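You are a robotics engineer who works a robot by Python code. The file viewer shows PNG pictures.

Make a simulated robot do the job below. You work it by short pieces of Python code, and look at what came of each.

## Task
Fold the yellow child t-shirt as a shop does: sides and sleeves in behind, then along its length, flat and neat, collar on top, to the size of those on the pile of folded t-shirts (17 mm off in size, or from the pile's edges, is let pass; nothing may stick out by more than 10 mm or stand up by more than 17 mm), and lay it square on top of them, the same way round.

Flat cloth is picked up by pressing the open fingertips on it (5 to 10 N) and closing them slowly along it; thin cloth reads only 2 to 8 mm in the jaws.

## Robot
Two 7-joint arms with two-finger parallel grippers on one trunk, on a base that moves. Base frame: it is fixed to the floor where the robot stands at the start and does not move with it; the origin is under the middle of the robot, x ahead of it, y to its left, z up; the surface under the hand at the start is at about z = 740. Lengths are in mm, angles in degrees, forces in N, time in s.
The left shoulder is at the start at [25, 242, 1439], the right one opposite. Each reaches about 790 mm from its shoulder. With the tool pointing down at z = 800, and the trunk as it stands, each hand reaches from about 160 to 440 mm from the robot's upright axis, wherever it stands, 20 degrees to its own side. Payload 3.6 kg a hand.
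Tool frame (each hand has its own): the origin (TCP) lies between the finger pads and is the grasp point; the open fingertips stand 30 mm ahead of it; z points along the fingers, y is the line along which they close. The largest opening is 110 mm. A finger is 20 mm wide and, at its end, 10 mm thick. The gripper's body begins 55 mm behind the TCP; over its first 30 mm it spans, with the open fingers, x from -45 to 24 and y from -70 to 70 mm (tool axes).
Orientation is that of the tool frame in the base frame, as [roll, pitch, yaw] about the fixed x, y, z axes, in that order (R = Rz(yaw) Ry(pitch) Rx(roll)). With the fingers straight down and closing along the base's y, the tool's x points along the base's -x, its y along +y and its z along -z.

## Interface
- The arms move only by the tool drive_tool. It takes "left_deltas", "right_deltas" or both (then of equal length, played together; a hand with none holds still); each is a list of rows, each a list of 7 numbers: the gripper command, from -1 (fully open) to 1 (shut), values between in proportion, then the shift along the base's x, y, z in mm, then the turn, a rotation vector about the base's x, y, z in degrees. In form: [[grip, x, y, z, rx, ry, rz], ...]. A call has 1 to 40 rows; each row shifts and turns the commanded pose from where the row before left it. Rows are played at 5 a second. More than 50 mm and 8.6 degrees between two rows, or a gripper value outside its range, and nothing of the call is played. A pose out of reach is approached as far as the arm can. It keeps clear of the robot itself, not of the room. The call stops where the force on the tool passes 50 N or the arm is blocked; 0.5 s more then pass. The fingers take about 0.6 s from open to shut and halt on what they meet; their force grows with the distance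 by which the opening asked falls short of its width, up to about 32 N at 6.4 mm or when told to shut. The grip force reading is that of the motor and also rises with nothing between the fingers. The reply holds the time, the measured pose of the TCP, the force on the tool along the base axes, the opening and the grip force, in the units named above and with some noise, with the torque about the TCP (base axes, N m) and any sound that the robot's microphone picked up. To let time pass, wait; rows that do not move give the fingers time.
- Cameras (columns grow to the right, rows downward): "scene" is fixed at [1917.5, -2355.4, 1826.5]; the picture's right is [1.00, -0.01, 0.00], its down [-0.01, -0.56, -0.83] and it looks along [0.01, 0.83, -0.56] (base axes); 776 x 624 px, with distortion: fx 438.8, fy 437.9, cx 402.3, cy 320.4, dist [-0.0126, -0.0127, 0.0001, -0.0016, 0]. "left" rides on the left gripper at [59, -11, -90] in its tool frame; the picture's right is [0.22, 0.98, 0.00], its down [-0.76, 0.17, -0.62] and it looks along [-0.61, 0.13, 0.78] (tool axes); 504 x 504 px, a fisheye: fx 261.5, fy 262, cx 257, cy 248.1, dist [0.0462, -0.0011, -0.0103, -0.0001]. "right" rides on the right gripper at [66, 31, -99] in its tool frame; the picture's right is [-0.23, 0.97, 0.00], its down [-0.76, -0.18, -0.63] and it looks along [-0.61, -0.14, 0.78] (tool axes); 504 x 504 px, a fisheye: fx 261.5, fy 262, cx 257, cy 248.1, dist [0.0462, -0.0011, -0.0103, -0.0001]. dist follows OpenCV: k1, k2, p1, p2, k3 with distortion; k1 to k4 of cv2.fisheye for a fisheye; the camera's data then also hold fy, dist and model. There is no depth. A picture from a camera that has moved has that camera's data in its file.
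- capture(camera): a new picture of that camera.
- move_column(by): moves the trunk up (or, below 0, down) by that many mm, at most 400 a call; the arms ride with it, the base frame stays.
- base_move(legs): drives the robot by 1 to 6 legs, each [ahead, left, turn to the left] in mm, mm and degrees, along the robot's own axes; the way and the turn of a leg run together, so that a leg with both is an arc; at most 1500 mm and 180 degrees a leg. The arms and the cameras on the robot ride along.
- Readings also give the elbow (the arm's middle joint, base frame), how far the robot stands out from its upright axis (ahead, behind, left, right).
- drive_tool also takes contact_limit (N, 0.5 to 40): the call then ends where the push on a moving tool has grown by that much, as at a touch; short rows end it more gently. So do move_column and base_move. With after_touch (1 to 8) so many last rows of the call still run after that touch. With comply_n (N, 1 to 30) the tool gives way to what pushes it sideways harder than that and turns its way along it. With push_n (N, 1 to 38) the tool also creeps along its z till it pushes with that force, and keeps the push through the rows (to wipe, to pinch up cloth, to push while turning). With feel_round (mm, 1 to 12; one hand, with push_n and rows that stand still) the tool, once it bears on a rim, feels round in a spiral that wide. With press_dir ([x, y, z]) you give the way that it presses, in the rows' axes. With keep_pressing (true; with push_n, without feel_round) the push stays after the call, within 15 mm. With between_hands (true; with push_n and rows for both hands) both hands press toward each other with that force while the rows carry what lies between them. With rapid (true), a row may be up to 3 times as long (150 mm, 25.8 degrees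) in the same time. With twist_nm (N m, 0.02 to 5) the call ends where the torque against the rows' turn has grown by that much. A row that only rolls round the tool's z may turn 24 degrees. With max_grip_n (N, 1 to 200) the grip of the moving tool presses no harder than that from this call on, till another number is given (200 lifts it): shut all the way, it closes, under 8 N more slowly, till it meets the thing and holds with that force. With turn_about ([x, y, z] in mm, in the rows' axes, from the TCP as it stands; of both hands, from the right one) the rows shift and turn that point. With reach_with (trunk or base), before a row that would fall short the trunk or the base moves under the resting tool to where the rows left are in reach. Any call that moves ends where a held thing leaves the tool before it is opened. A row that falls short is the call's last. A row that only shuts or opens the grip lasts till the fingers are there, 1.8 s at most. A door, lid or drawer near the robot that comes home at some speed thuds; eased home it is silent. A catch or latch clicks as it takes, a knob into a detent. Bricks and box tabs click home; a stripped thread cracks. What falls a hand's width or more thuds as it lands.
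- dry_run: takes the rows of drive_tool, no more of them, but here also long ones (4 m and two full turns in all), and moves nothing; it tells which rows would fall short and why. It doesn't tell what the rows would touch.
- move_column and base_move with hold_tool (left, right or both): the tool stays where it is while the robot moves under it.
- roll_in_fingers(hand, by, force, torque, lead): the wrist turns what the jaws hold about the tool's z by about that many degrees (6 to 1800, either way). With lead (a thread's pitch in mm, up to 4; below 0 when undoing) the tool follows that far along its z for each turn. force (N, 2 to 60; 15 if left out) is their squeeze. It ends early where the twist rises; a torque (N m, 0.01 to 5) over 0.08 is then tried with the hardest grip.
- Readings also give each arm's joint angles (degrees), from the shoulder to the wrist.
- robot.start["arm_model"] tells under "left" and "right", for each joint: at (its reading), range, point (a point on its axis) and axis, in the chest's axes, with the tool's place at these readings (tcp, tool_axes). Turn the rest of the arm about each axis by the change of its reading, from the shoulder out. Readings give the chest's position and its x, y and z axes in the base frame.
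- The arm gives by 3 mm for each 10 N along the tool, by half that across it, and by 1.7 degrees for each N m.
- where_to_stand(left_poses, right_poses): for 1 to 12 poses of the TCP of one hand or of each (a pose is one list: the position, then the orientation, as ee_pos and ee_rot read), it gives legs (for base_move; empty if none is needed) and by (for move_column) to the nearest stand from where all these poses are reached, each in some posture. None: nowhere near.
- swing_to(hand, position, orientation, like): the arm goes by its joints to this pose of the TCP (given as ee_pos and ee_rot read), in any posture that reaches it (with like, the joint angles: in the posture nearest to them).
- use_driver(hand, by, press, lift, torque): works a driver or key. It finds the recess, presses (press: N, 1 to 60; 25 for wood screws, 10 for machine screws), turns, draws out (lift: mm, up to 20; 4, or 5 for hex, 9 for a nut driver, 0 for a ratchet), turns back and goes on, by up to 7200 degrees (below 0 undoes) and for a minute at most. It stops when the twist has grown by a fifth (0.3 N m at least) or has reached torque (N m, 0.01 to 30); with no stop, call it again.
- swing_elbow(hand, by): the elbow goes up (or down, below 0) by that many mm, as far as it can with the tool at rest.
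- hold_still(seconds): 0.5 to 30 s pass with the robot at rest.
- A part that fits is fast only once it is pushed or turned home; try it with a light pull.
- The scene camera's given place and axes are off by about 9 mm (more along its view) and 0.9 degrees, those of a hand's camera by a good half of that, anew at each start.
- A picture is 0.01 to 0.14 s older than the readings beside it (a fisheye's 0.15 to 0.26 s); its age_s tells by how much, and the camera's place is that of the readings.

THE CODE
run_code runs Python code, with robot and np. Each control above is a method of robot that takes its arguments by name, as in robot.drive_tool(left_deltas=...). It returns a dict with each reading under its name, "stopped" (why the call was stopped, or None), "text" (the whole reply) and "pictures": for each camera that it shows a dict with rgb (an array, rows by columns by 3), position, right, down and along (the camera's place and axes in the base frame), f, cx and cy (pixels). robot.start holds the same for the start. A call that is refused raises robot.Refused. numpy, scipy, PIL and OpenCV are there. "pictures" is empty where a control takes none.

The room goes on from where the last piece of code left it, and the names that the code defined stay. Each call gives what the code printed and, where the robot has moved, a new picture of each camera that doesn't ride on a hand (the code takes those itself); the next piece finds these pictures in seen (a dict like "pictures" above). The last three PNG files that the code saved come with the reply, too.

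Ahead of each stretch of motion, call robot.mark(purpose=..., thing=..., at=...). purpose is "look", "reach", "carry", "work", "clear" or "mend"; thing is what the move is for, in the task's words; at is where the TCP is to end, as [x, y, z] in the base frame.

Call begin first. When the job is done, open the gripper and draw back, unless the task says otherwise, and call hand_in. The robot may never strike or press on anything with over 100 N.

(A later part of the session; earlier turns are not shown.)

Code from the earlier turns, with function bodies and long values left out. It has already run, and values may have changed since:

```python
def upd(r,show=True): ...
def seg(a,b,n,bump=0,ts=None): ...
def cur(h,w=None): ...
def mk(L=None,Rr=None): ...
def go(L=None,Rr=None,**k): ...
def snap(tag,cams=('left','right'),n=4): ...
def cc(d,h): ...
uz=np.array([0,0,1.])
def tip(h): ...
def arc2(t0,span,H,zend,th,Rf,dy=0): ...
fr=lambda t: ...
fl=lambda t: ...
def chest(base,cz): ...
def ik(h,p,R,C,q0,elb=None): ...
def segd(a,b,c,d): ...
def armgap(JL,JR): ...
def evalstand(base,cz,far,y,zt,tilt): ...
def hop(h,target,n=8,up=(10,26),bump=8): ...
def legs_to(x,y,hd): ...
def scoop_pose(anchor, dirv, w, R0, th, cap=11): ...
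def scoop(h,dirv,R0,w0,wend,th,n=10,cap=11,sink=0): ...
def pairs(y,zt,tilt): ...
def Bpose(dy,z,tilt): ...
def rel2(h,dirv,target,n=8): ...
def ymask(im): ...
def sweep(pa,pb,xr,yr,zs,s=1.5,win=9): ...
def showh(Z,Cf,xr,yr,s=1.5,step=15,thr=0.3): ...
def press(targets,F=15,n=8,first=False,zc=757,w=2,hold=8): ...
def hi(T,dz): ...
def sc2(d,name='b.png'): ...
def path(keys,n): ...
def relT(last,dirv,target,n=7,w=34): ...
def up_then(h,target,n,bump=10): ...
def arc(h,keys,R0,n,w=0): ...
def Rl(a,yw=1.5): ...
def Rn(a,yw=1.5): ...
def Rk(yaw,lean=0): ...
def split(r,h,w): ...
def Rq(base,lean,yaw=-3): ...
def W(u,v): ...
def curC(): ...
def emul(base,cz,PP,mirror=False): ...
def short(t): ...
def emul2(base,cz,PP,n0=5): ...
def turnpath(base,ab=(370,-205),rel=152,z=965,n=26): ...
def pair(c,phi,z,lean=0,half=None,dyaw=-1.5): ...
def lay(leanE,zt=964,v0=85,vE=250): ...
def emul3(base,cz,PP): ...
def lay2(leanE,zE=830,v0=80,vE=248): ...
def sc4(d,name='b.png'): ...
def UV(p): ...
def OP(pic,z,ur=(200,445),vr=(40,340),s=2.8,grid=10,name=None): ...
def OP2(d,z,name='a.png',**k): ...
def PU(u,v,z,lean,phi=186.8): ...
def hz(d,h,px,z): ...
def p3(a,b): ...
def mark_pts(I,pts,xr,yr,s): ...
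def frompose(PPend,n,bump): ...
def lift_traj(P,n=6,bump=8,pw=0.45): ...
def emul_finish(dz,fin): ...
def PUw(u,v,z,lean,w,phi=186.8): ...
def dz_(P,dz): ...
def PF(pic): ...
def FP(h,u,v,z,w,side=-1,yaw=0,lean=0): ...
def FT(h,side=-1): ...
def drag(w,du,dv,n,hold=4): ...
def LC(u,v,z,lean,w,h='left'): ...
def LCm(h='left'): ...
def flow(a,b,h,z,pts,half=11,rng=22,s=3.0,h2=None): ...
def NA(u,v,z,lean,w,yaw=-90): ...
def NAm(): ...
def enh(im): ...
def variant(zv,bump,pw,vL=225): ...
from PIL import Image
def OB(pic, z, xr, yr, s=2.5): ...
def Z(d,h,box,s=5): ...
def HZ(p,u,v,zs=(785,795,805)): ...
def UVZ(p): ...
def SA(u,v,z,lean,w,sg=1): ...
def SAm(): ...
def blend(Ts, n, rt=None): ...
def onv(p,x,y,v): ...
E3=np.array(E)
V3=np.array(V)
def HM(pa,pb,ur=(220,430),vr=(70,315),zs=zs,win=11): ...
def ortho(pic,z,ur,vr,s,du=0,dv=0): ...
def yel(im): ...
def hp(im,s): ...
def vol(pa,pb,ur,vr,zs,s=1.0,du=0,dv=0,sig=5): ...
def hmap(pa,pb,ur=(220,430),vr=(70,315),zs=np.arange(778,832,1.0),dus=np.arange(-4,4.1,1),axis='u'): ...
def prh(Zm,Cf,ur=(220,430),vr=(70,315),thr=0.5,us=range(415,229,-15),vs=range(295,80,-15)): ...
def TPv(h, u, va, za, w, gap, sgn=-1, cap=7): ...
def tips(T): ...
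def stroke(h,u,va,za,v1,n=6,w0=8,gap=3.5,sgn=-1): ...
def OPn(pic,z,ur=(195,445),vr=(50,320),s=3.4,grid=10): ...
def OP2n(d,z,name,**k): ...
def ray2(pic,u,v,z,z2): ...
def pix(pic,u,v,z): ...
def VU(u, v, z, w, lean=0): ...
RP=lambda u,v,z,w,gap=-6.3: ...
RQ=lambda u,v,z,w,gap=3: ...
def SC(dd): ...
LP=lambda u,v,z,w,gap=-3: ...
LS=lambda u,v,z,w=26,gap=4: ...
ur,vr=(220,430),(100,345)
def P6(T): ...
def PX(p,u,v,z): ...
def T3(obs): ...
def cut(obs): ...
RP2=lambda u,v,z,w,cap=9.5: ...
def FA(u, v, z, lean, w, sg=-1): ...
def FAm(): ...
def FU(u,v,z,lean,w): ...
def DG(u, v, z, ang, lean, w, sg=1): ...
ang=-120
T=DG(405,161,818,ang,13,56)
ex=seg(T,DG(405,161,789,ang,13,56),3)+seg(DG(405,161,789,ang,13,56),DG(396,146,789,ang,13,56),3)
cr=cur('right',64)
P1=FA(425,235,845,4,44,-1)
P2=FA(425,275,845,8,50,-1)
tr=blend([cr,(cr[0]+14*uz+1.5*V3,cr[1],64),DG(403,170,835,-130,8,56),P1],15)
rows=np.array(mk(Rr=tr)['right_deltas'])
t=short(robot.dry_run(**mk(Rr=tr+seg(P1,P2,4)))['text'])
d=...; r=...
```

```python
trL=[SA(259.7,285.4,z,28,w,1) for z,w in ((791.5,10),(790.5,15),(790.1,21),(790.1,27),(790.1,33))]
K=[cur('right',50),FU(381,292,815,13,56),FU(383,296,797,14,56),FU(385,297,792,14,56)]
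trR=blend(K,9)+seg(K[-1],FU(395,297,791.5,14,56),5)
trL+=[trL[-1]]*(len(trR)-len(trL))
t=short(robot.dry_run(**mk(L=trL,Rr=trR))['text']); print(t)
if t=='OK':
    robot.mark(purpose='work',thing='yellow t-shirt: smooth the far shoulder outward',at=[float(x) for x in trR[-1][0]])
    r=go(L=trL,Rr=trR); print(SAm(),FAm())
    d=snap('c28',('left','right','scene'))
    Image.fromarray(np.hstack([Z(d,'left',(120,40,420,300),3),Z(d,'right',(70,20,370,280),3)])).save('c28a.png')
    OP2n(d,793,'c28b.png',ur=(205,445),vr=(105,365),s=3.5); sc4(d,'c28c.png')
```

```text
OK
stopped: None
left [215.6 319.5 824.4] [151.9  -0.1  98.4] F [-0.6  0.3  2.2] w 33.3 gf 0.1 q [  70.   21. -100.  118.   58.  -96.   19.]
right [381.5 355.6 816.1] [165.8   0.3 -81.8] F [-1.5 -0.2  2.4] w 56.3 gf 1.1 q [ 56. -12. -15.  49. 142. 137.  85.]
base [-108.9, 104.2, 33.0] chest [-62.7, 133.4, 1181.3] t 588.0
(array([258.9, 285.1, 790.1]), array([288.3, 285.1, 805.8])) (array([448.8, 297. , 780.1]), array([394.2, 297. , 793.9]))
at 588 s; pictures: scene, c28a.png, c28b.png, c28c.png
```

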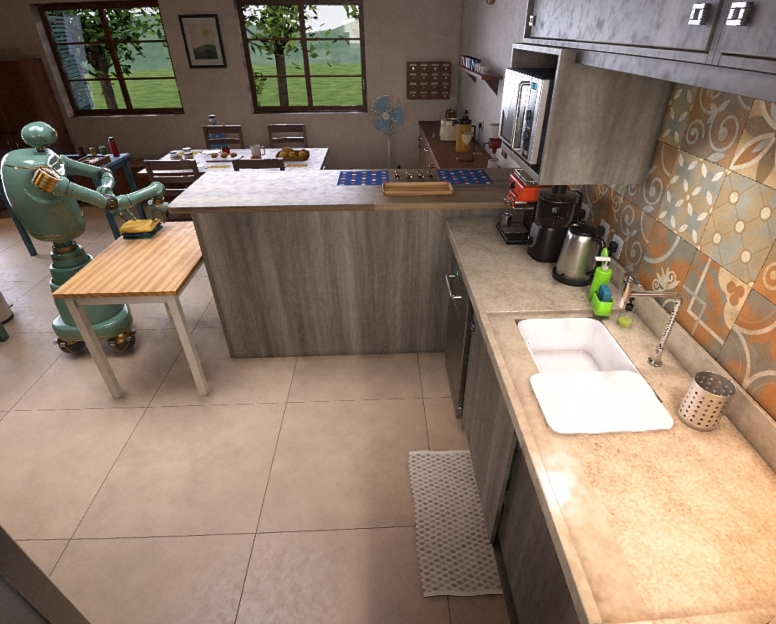

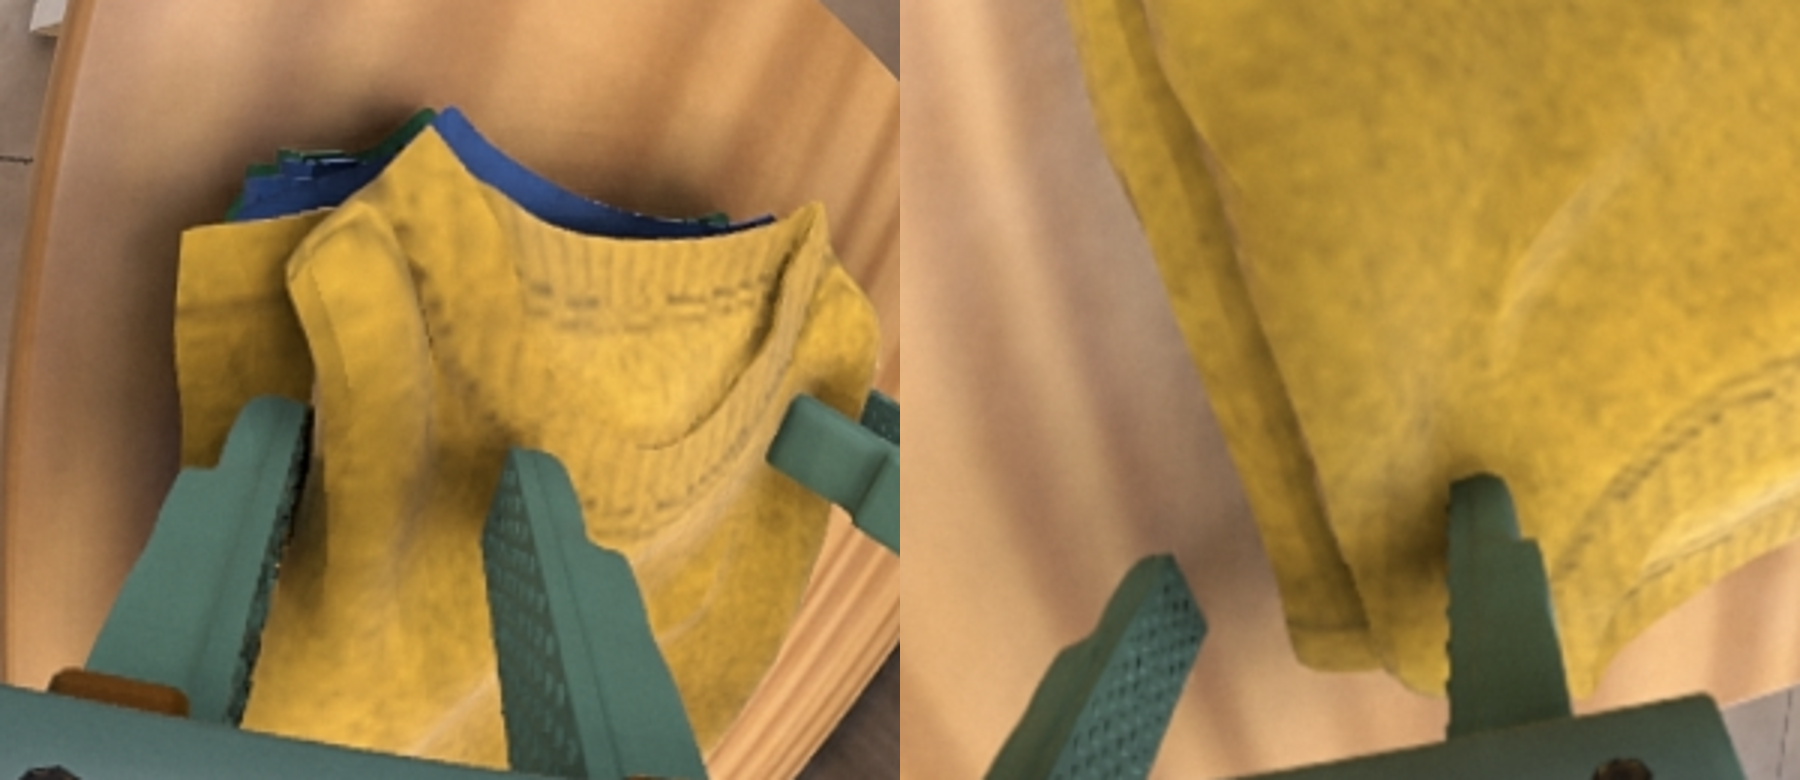

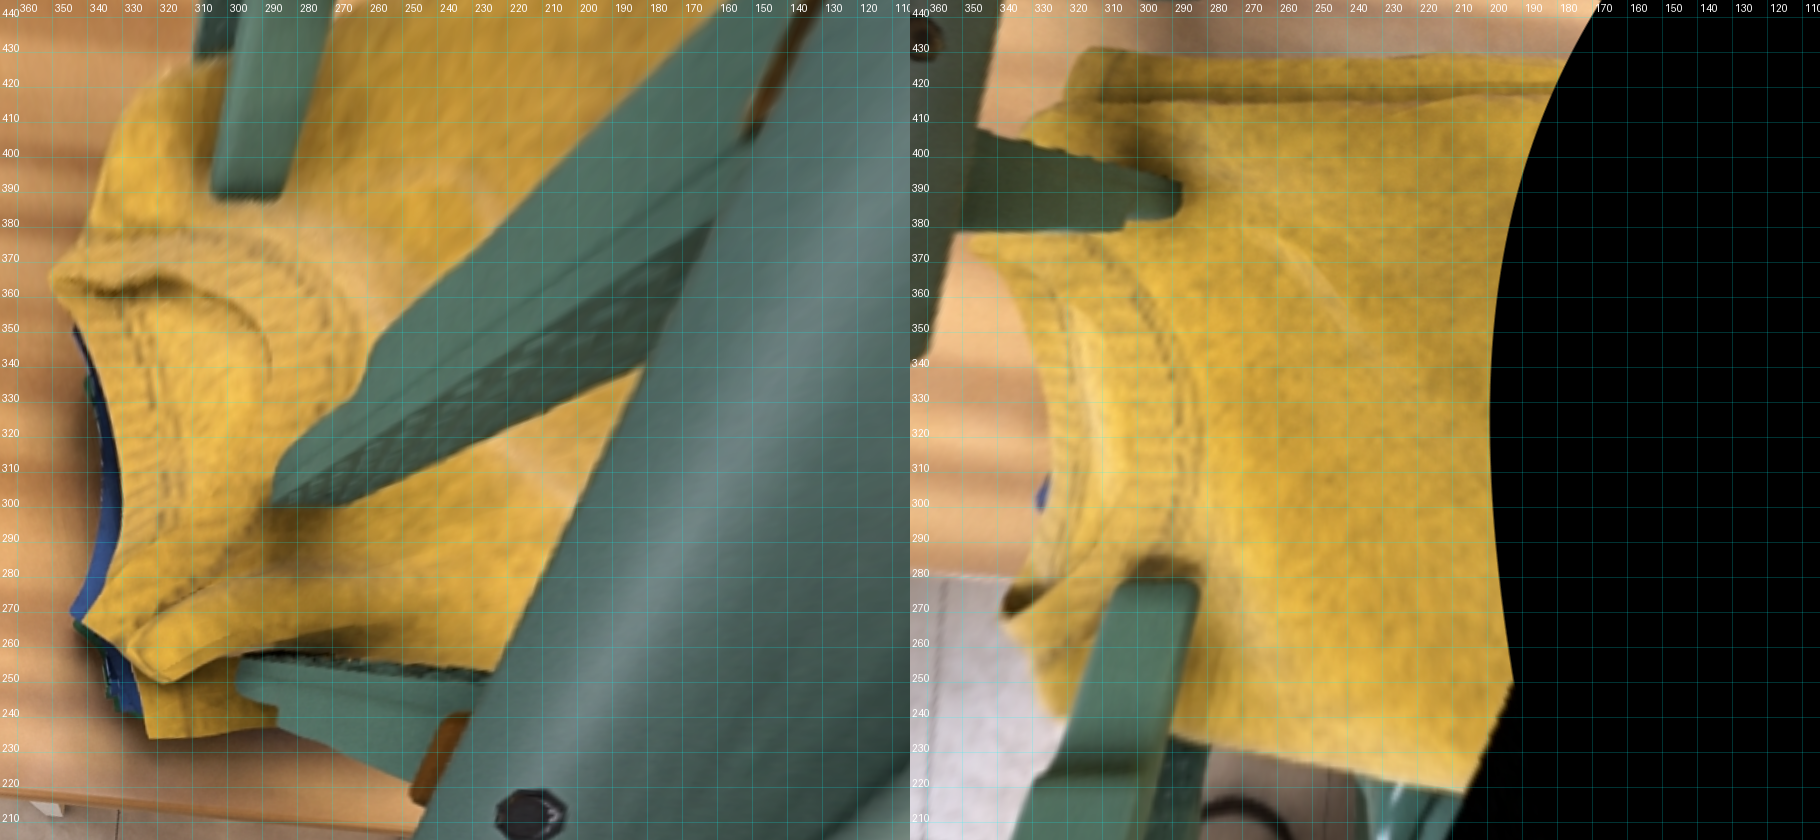

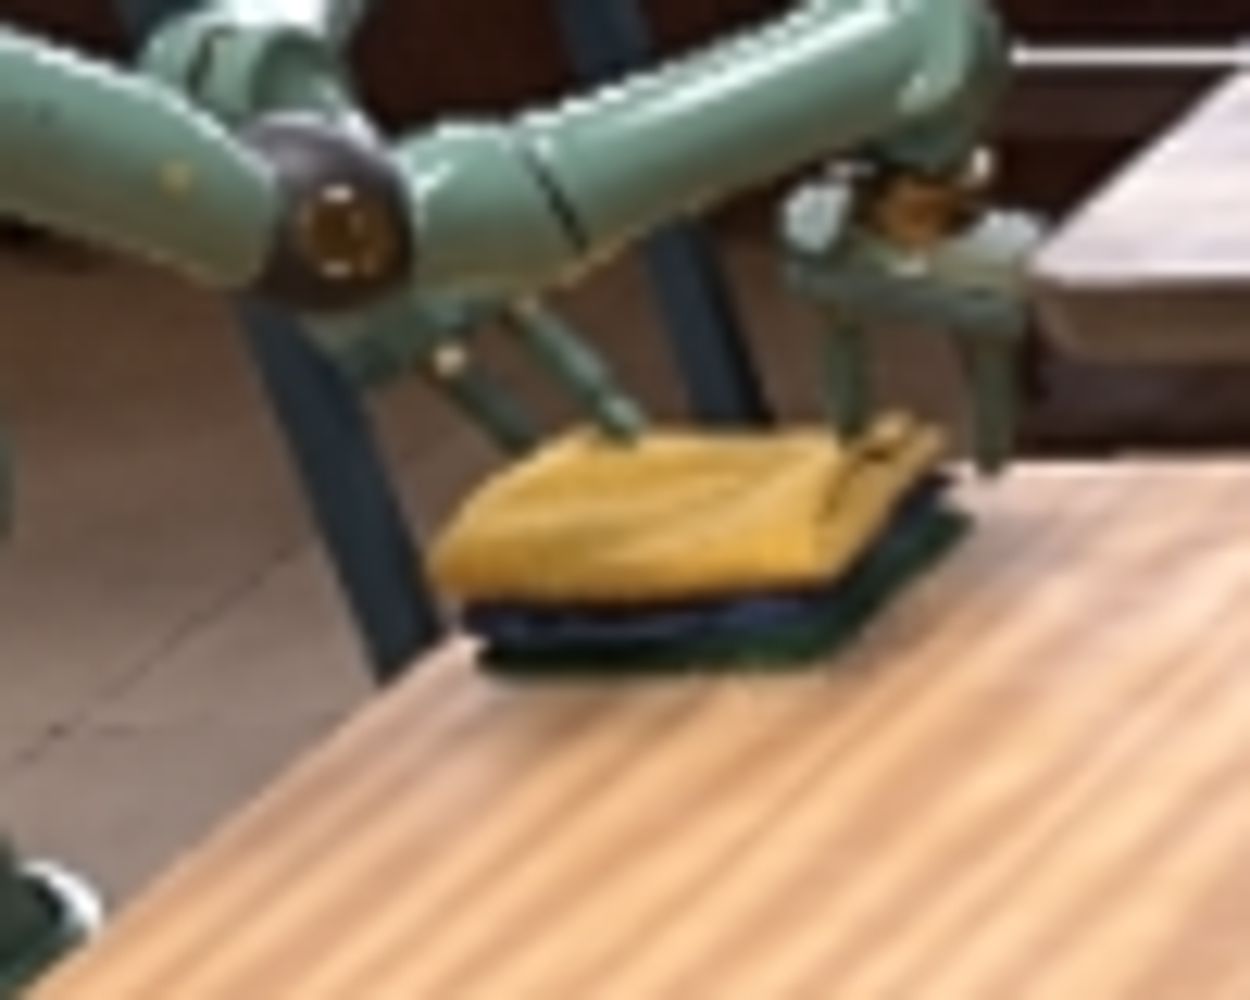

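```python
def SU(u,v,z,lean,w):
    a=np.radians(lean); return SA(u-w*np.cos(a),v,z-w*np.sin(a),lean,w,1)
K=[cur('left',33),SA(257.5,285,793,28,33,1),SA(244,285,793.5,24,36,1),SA(232,285,792,18,38,1),SU(258,287,797,16,42),SU(252,288,795.5,16,42)]
tr=blend(K,14)
print([np.round(tips(x),0).tolist() for x in tr])
t=short(robot.dry_run(**mk(L=tr))['text']); print(t)
if t=='OK':
    robot.mark(purpose='work',thing='yellow t-shirt: lay the near edge flat',at=[float(x) for x in tr[-1][0]])
    r=go(L=tr); print(SAm(),FAm())
    d=snap('c29',('left','right','scene'))
    Image.fromarray(np.hstack([Z(d,'left',(120,40,420,300),3),Z(d,'right',(70,20,370,280),3)])).save('c29a.png')
    OP2n(d,793,'c29b.png',ur=(205,445),vr=(105,365),s=3.5); sc4(d,'c29c.png')
```

```text
[[[254.0, 285.0, 790.0], [292.0, 285.0, 810.0]], [[252.0, 285.0, 791.0], [290.0, 285.0, 811.0]], [[249.0, 285.0, 791.0], [288.0, 285.0, 811.0]], [[244.0, 285.0, 791.0], [285.0, 285.0, 811.0]], [[240.0, 285.0, 792.0], [282.0, 285.0, 810.0]], [[236.0, 285.0, 792.0], [279.0, 285.0, 809.0]], [[233.0, 285.0, 791.0], [277.0, 285.0, 808.0]], [[229.0, 285.0, 791.0], [274.0, 285.0, 806.0]], [[225.0, 285.0, 790.0], [271.0, 285.0, 804.0]], [[220.0, 286.0, 787.0], [268.0, 286.0, 802.0]], [[216.0, 287.0, 785.0], [265.0, 287.0, 800.0]], [[212.0, 287.0, 784.0], [262.0, 287.0, 798.0]], [[209.0, 288.0, 783.0], [259.0, 288.0, 797.0]], [[207.0, 288.0, 782.0], [257.0, 288.0, 797.0]]]
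OK
stopped: None
left [180.3 318.1 818.7] [163.8   0.   98.2] F [ 0.5 -0.2  0.6] w 41.4 gf 0.3 q [  72.   22. -100.  119.   73.  -98.   18.]
right [381.5 355.5 816. ] [165.9   0.3 -81.8] F [-1.5 -0.4  2.3] w 56.3 gf 1.6 q [ 56. -12. -15.  49. 142. 137.  85.]
base [-108.9, 104.2, 33.0] chest [-62.7, 133.4, 1181.3] t 591.1
(array([212.8, 288.8, 784.1]), array([252.6, 288.7, 795.7])) (array([448.8, 296.9, 780. ]), array([394.2, 296.9, 793.8]))
at 591 s; pictures: scene, c29a.png, c29b.png, c29c.png
```

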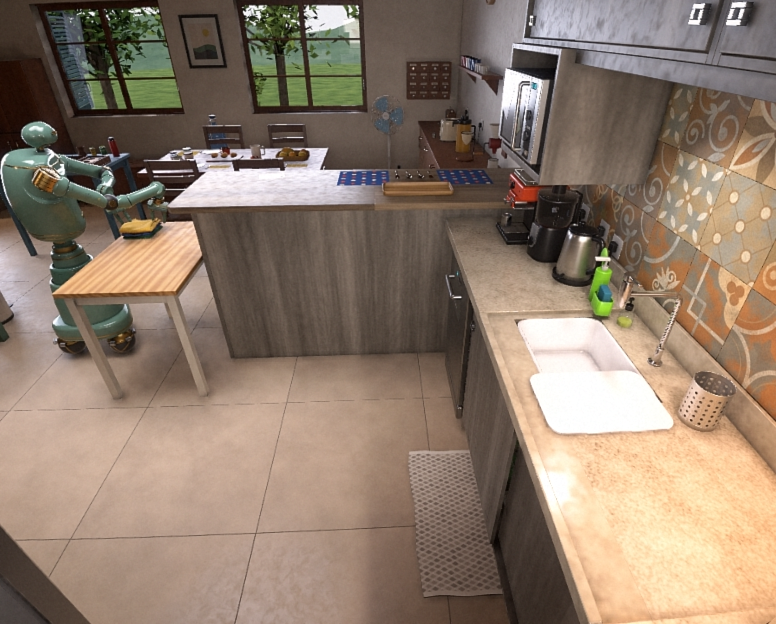

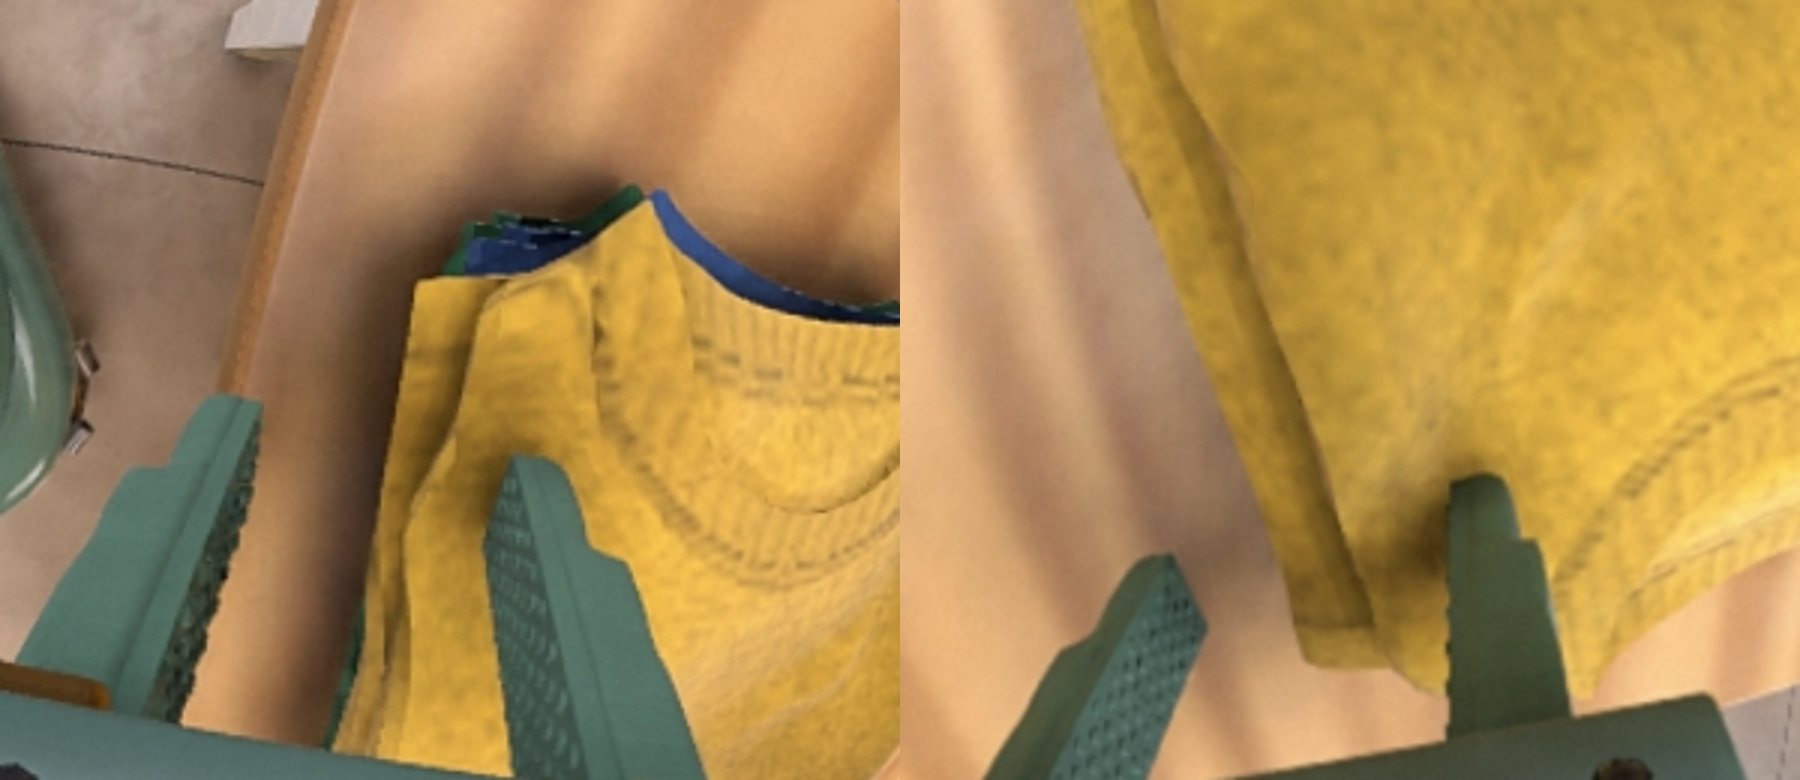

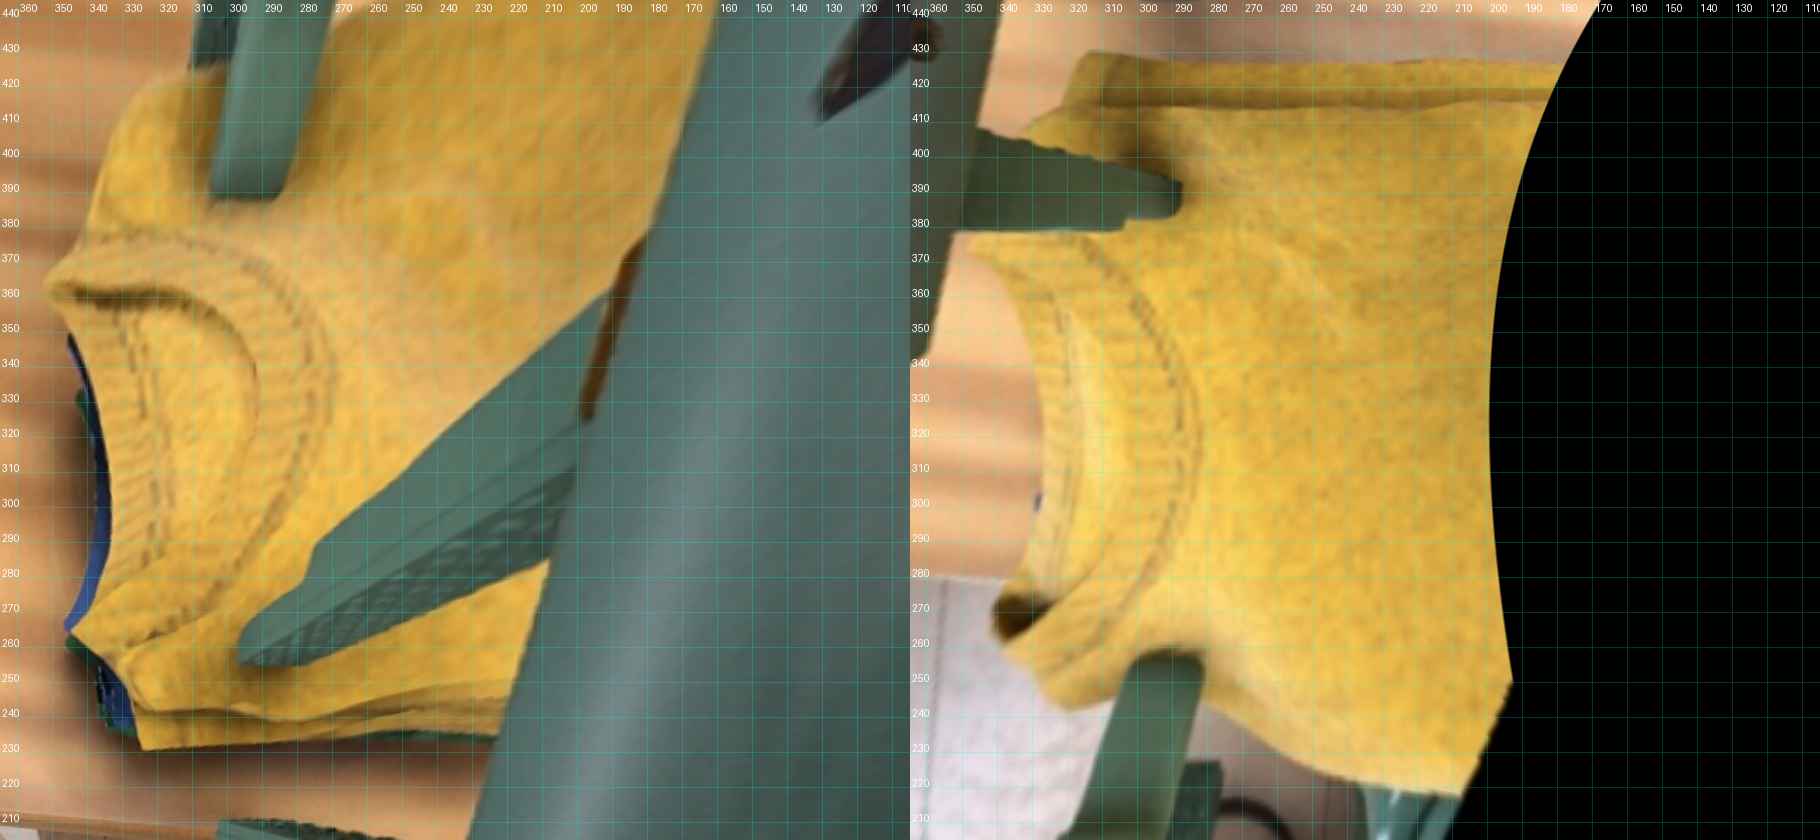

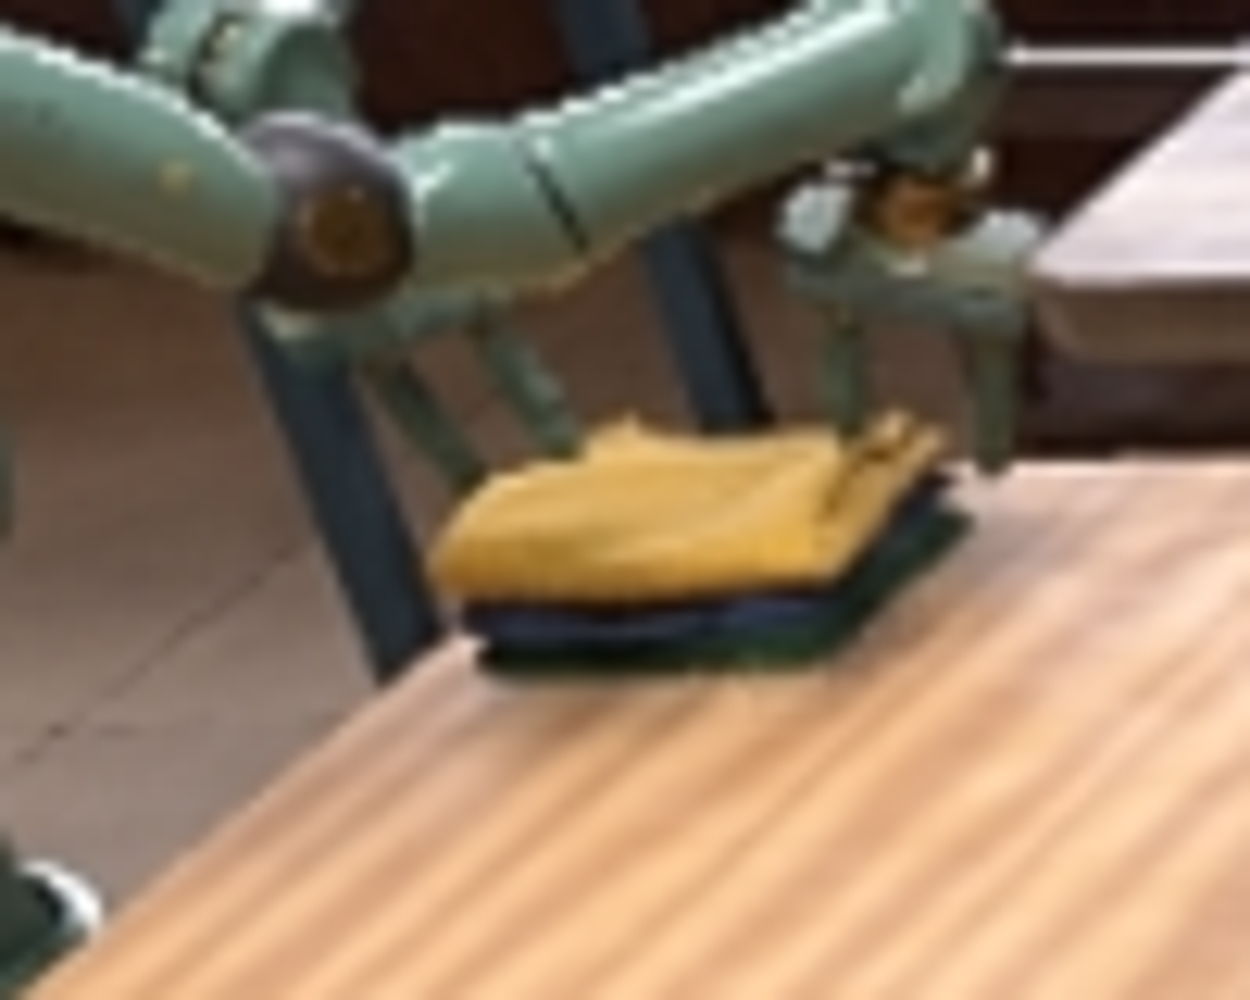

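```python
cl=cur('left',42); cr=cur('right',56)
A1=VU(246,205,862,76); A2=VU(246,250,862,76)
B1=FA(440,300,858,0,80,-1); B2=FA(440,255,858,0,80,-1)
trL=blend([cl,(cl[0]+20*uz,cl[1],46),A1],11); trR=blend([cr,(cr[0]+20*uz,cr[1],58),B1],11)
t=short(robot.dry_run(**mk(L=trL+seg(A1,A2,4),Rr=trR+seg(B1,B2,4)))['text']); print(t)
if t=='OK':
    robot.mark(purpose='look',thing='yellow t-shirt',at=[float(x) for x in A1[0]])
    r=go(L=trL,Rr=trR); dA=snap('c30',('left','right'))
    r=go(L=seg(cur('left',76),A2,4),Rr=seg(cur('right',80),B2,4)); d=snap('c31',('left','right','scene'))
    for x in (dA,d): print([np.round(UVZ(cc(x,h)['position'])) for h in ('left','right')])
    OP2n(dA,793,'c30b.png',ur=(205,445),vr=(105,365),s=3.5); OP2n(d,793,'c31b.png',ur=(205,445),vr=(105,365),s=3.5); sc4(d,'c31c.png')
```

```text
OK
stopped: None
left [213.8 238.1 891.6] [-179.9   -0.1   98.2] F [0.1 0.1 0.1] w 75.9 gf 0.1 q [  85.    2.  -96.  103.  109. -106.   21.]
right [353.4 354.8 886.3] [-179.8    0.2  -81.6] F [ 0.7 -0.1  0. ] w 80.4 gf 0.0 q [ 53.  -4. -35.  78. 135. 157.  86.]
base [-108.9, 104.2, 33.0] chest [-62.3, 133.4, 1181.6] t 594.2
stopped: None
left [207.2 282.7 892.1] [180.    0.   98.2] F [ 0.  -0.1 -0.1] w 75.9 gf 0.0 q [  86.   10.  -95.  108.  109. -105.   17.]
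right [358.4 310.1 888.1] [-179.9   -0.2  -81.5] F [ 0.8  0.  -0.2] w 80.4 gf 0.1 q [ 51.   6. -38.  89. 138. 165.  84.]
base [-108.9, 104.2, 33.0] chest [-62.3, 133.3, 1181.6] t 595.4
[array([241., 268., 984.]), array([360., 233., 988.])]
[array([240., 311., 982.]), array([359., 189., 991.])]
at 595 s; pictures: scene, c30b.png, c31b.png, c31c.png
```

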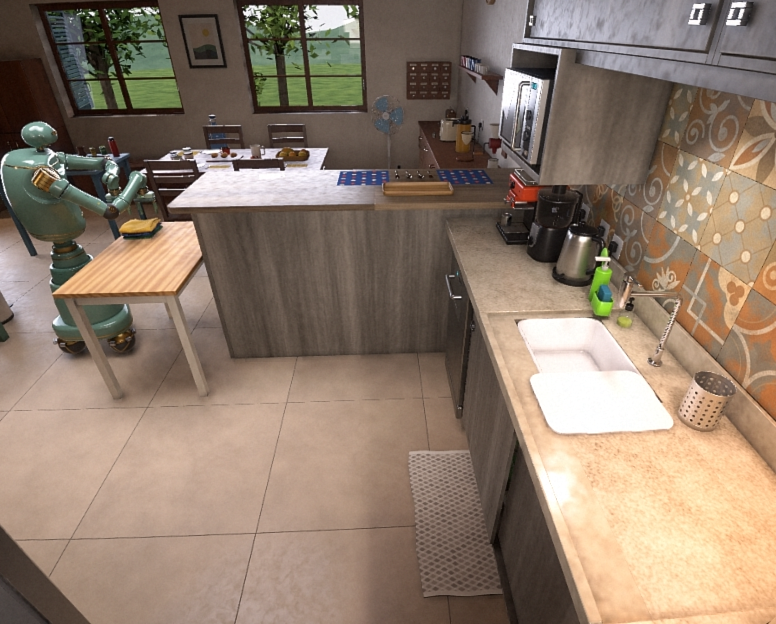

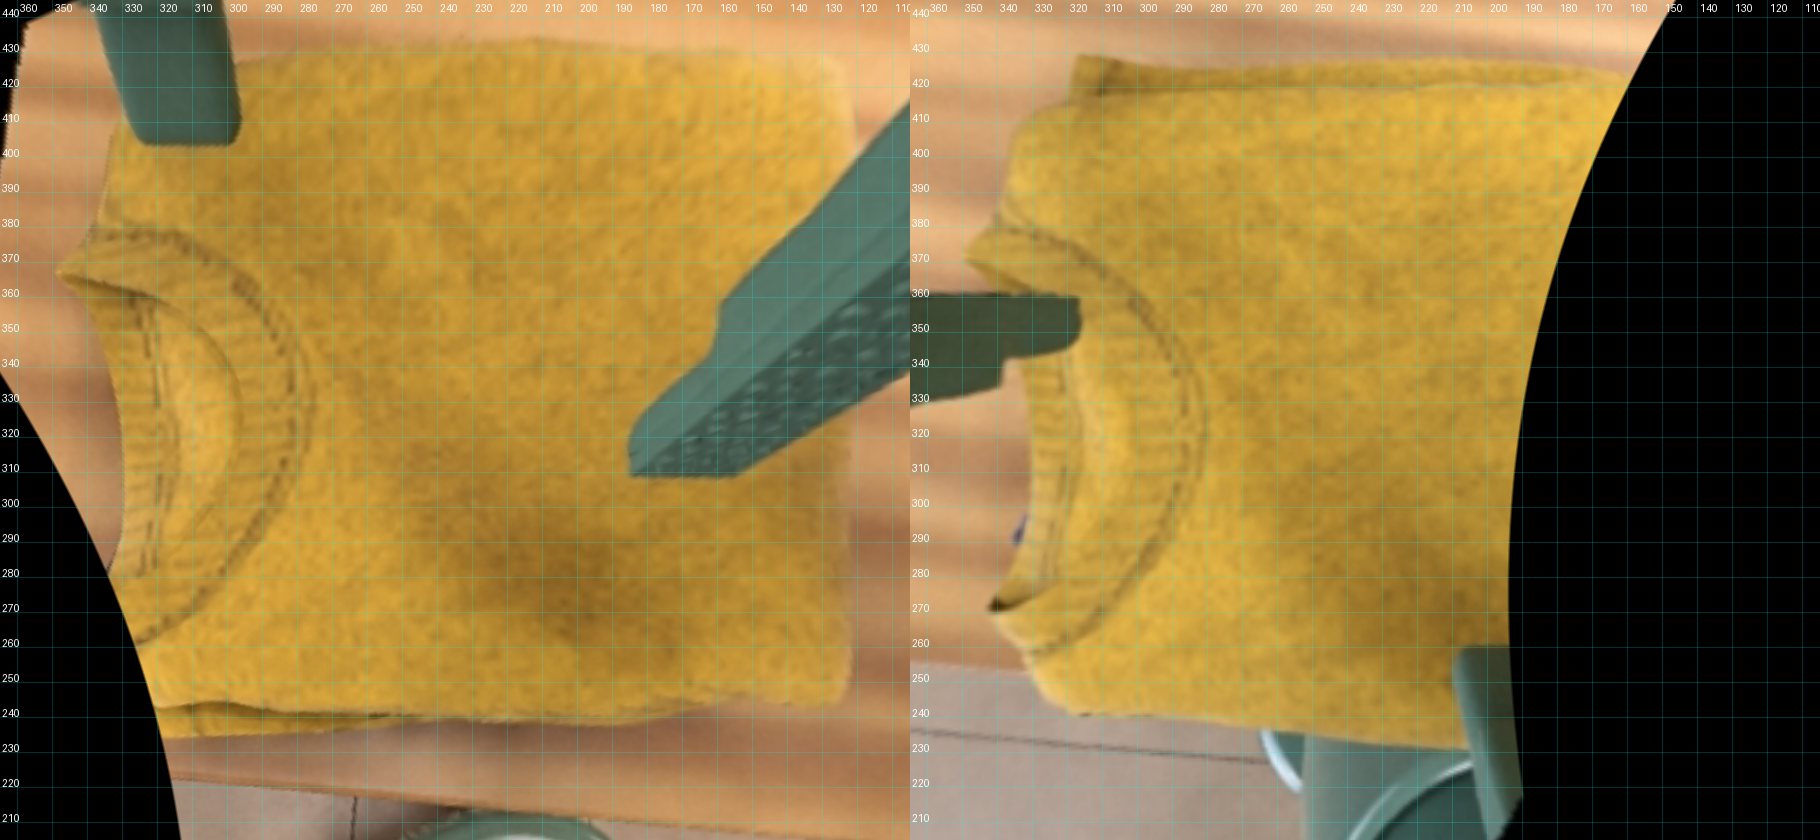

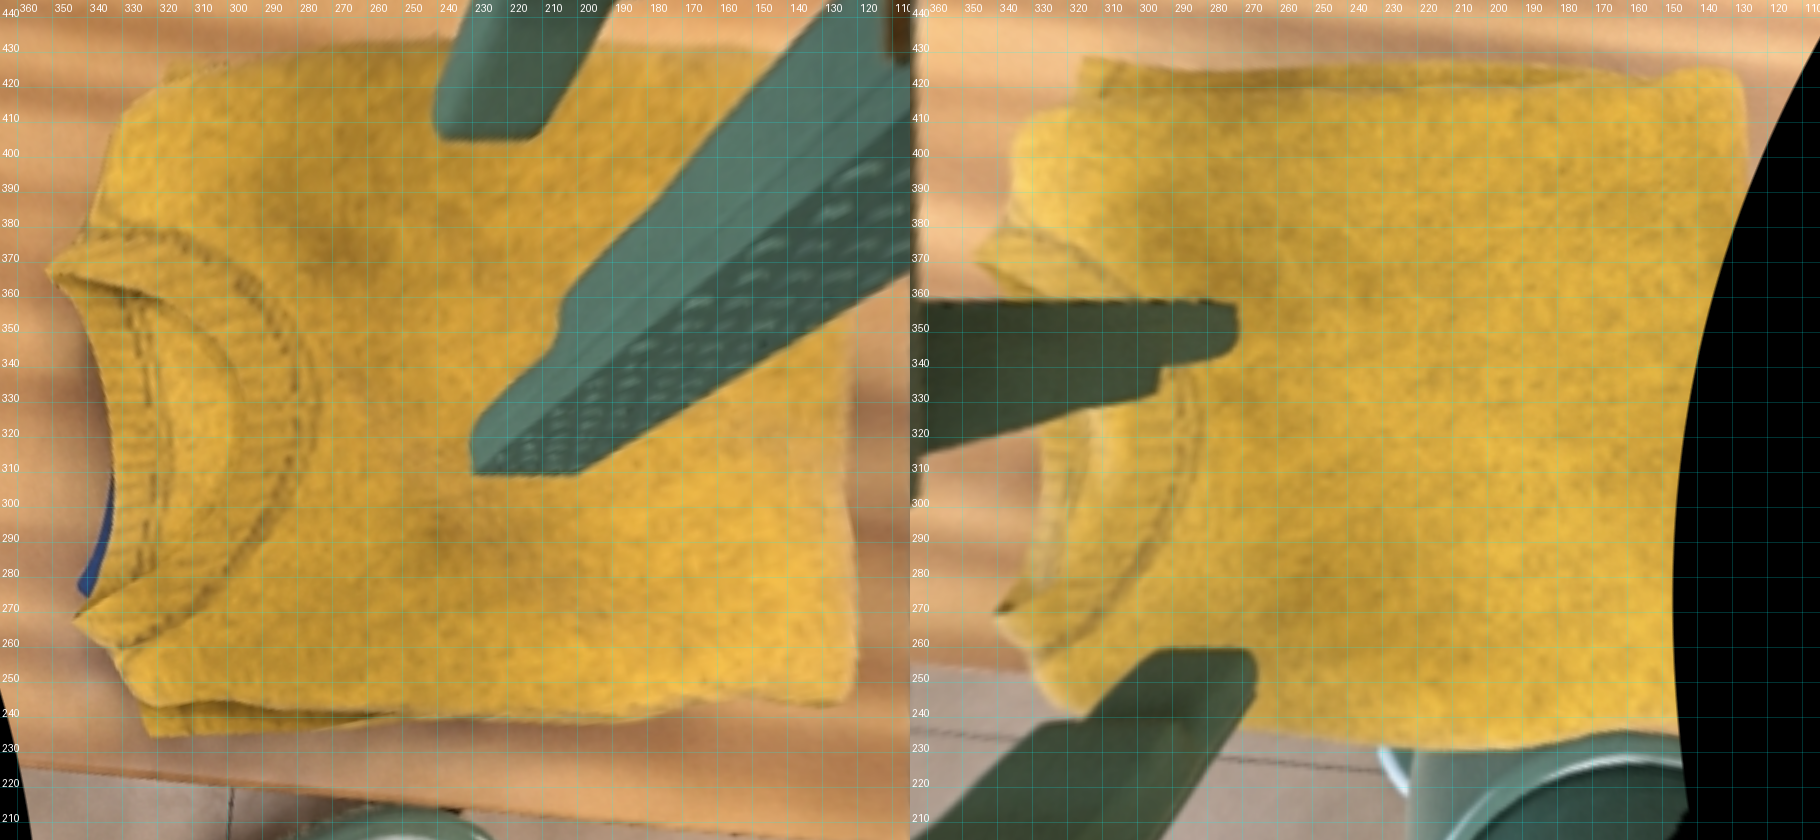

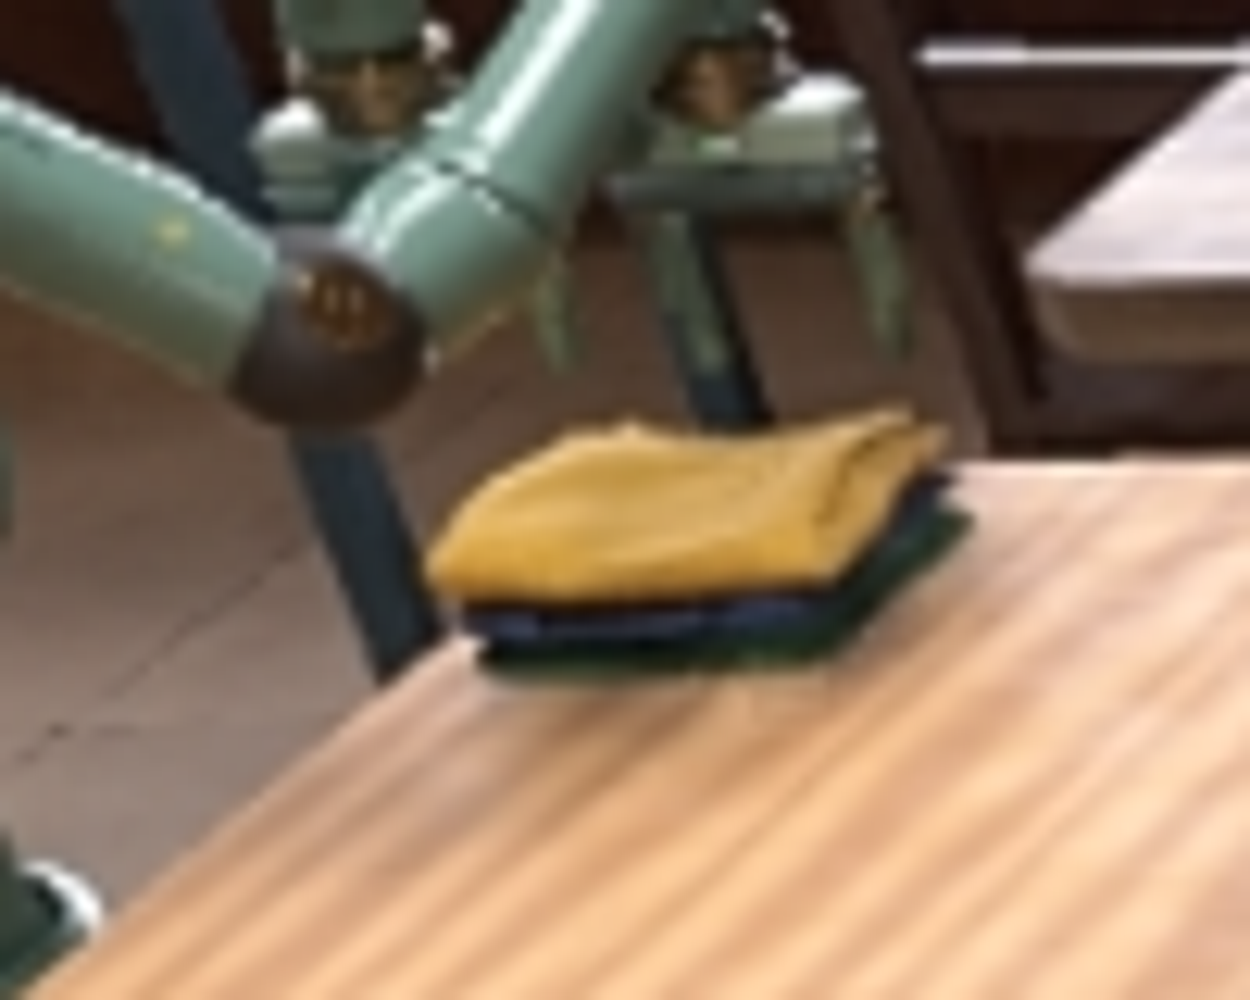

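```python
ur,vr=(220,440),(100,360)
for h in ('left','right'):
    Zm,Cf=hmap(cc(dA,h),cc(d,h),ur,vr); print(h)
    prh(Zm,Cf,ur,vr,us=range(424,234,-11),vs=range(337,120,-12))
pl0,pl1,pr0,pr1=cc(dA,'left'),cc(d,'left'),cc(dA,'right'),cc(d,'right')
print('far hem corner',T3([(pr0,429.3,316.8,793),(pr1,428.3,315.7,793),(pl1,426.5,317,793)]))
print('far tip',T3([(pr0,370.5,349.5,793),(pr1,370,347.3,793),(pl1,368,352,793),(pl0,367,349.2,793)]))
print('near tip',T3([(pr0,270.5,343,793),(pr1,269.5,341.3,793),(pl1,267.5,344,793)]))
for v,a,b in ((290,428,418.5),(250,434,420.5),(210,433,420.5)):
    print('top far edge',v,cut([(pl0,a,793),(pr0,b,793)]))
for v,a,b in ((290,241.5,239.5),(250,240.5,234.5),(210,239.5,231),(160,246,235.5)):
    print('top near edge',v,cut([(pl1,a,793),(pr1,b,793)]))
```

```text
offset 0.0 [ 1412.  1823.  3201.  9050. 14720. 13715.  6917.  2062.  1219.]
left
      337  325  313  301  289  277  265  253  241  229  217  205  193  181  169  157  145  133  121
 424    .    .    .    .    .  802  804    .    .    .    .    .    .    .    .  794    .    .    .
 413    .    .    .    .  805  804  805  807    .    .    .  802  808  809  806    .    .    .    .
 402  781  793    .  794  809  804  805  802    .    .  798  805  807  808    .    .    .    .    .
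 391  787  789  793  796  796  799  798  800  797  797  800  802  801  798    .    .    .    .    .
 380  785  789  794  796  797  798  797  797  798  797  798  799  804    .    .    .    .    .    .
 369  788  792  794  796  797  797  795  795  797  796  795  792    .    .    .    .    .    .    .
 358  807  781  790  795  797  798  796  793  795  795  793    .    .    .    .    .    .    .    .
 347  780  782  785  794  797  798  796  794  793  794  794    .    .    .    .    .    .    .    .
 336  782  782  785  794  797  798  797  794  793  795    .    .    .    .    .    .    .    .    .
 325    .  783  785  794  798  799  799  796  794    .    .    .    .    .    .    .    .    .  781
 314    .  785  786  794  798  800  801  799  796    .    .    .    .    .    .    .    .  795    .
 303    .  787  789  795  799  801  803  802  800    .  798  800  800  802  800  803  803    .    .
 292    .  789  792  798  799  802  804  806  804  802  801  802  802  802  803  805  804  800    .
 281    .  790  794  797  799  803  804  806  807  806  803  802  802  803  804  806  805    .    .
 270    .  794  795  797  800  802  803  806  808  808  806  806  804  806  806  807  806  803    .
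 259    .  788  795  798  800  801  803  805  807  808  809  809  809  809  809  808  807  802    .
 248    .  778  781  798  799  799  802  803  806  807  808  809  810  810  810  807  806  798    .
 237    .    .  781  782  789  782    .    .    .    .    .    .    .    .    .    .    .    .    .
offset -1.0 [  923.  1728.  6378. 11832. 11813.  6324.  1816.  1167.  1037.]
right
      337  325  313  301  289  277  265  253  241  229  217  205  193  181  169  157  145  133  121
 424    .    .  789  792  793  778  790  793  792  792  794  794  796  793    .    .    .    .    .
 413    .    .  800  799  805  807  810  813  811  810  810  810  808  807    .    .    .    .    .
 402  785  797  800  802  805  806  807  809  810  811  810  810  808  812    .    .    .    .    .
 391  783  794  797  799  799  801  802  804  804  805  805  803  803    .    .    .    .    .    .
 380  784  791  796  797  797  797  798  798  799  800  800  799  798    .    .    .    .    .    .
 369  783  790  796  797  798  797  796  797  797  797  795  795  794    .    .    .    .    .    .
 358    .    .    .    .    .    .  793  794  796  796  794  794    .    .    .    .    .    .    .
 347    .    .    .    .    .    .  795  794  794  795  794  793    .    .    .    .    .    .    .
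 336    .    .    .    .  797  798  795  794  793  794  794  794    .    .    .    .    .    .    .
 325    .    .    .  793  798  799  796  794  794  794  794  793    .    .    .    .    .    .    .
 314    .  785  789  795  800  800  799  796  796  795  793  793    .    .    .    .    .    .    .
 303    .  785  790  797  800  802  802  800  799  799  796  795    .    .    .    .    .    .    .
 292    .  785  794  798  801  803  803  806  804  801  799    .    .    .    .    .    .    .    .
 281    .  788  798  798  801  802  804  806  806  803  802    .    .    .    .    .    .    .    .
 270    .  798  798  797  803    .    .  808  809  808  807    .    .    .    .    .    .    .    .
 259    .  794  797  796    .    .    .  805  807  809  809    .    .    .    .    .    .    .    .
 248    .  787    .    .    .    .    .  804  807  808  809    .    .    .    .    .    .    .    .
 237    .    .    .    .    .    .    .    .    .  796  796    .    .    .    .    .    .    .    .
far hem corner (array([429.6, 317.5, 790.4]), [[0.5, -0.7], [-0.3, 0.1], [0.5, -0.2]])
far tip (array([370.8, 352.3, 787.7]), [[-0.1, -0.4], [-0.3, 0.6], [-1.1, 0.5], [0.5, -0.7]])
near tip (array([268.1, 344.9, 788.8]), [[0.5, -0.6], [-0.5, 0.4], [0.0, -0.2]])
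top far edge 290 [414.3 806.9]
top far edge 250 [414.5 812.2]
top far edge 210 [414.9 810.9]
top near edge 290 [241.5 796.3]
top near edge 250 [240.5 802.6]
top near edge 210 [239.6 806.3]
top near edge 160 [245.5 809.1]
at 595 s; pictures: none, as the robot has not moved
```

```python
RU=lambda u,v,z,w=1.5: FA(u+w/2,v,z,0,w,-1)
LU=lambda u,v,z,w=1.5: VU(u,v,z,w)
trL=blend([cur('left',76),LU(220,300,825,12),LU(215,313,795),LU(216,314,781)],11)
trR=blend([cur('right',80),RU(442,298,825,12),RU(447,308,795),RU(446,309,781)],11)
pL=seg(trL[-1],LU(228.5,314,780),6); pR=seg(trR[-1],RU(431,309,780),6)
t=short(robot.dry_run(**mk(L=trL+pL,Rr=trR+pR))['text']); print(t)
print([tips(x) for x in trL[::2]]);print([tips(x) for x in trR[::2]])
if t=='OK':
    robot.mark(purpose='work',thing='yellow t-shirt: pat the hem corners in',at=[float(x) for x in pR[-1][0]])
    r=go(L=trL+pL,Rr=trR+pR); print(tips(cur('left')),tips(cur('right')))
    d=snap('c32',('left','right','scene'))
    Image.fromarray(np.hstack([Z(d,'left',(140,40,440,300),3),Z(d,'right',(130,40,430,300),3)])).save('c32a.png')
    OP2n(d,790,'c32b.png',ur=(205,445),vr=(105,365),s=3.5); sc4(d,'c32c.png')
```

```text
OK
[[[203.7, 255.8, 860.0], [281.5, 255.7, 860.0]], [[206.2, 272.7, 851.3], [260.7, 272.6, 851.3]], [[208.3, 290.6, 836.5], [240.2, 290.6, 836.5]], [[209.1, 304.7, 817.5], [226.9, 304.7, 817.5]], [[209.2, 312.9, 795.8], [220.7, 312.9, 795.8]], [[210.3, 314.0, 781.0], [221.8, 314.0, 781.0]]]
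[[[445.8, 260.2, 856.9], [364.4, 259.9, 856.8]], [[449.3, 274.5, 850.0], [392.3, 274.4, 850.0]], [[452.3, 289.6, 836.6], [419.2, 289.6, 836.5]], [[452.9, 301.3, 818.6], [434.8, 301.3, 818.6]], [[452.7, 307.9, 795.8], [441.2, 307.9, 795.8]], [[451.8, 309.0, 781.0], [440.3, 309.0, 781.0]]]
stopped: None
left [181.1 344.2 810.6] [-179.9    0.2   98.6] F [-0.4  0.1  0.1] w 0.0 gf 24.7 q [  74.   21.  -96.  108.   94. -100.    6.]
right [382.6 368.1 810.4] [179.9  -0.3 -81.8] F [1.  0.3 1. ] w 0.0 gf 24.7 q [ 50. -14. -19.  59. 137. 128.  93.]
base [-108.9, 104.2, 33.0] chest [-62.3, 133.7, 1182.0] t 599.2
[[223.8, 314.3, 780.6], [233.8, 314.4, 780.6]] [[436.7, 308.8, 780.4], [426.7, 308.9, 780.4]]
at 599 s; pictures: scene, c32a.png, c32b.png, c32c.png
```

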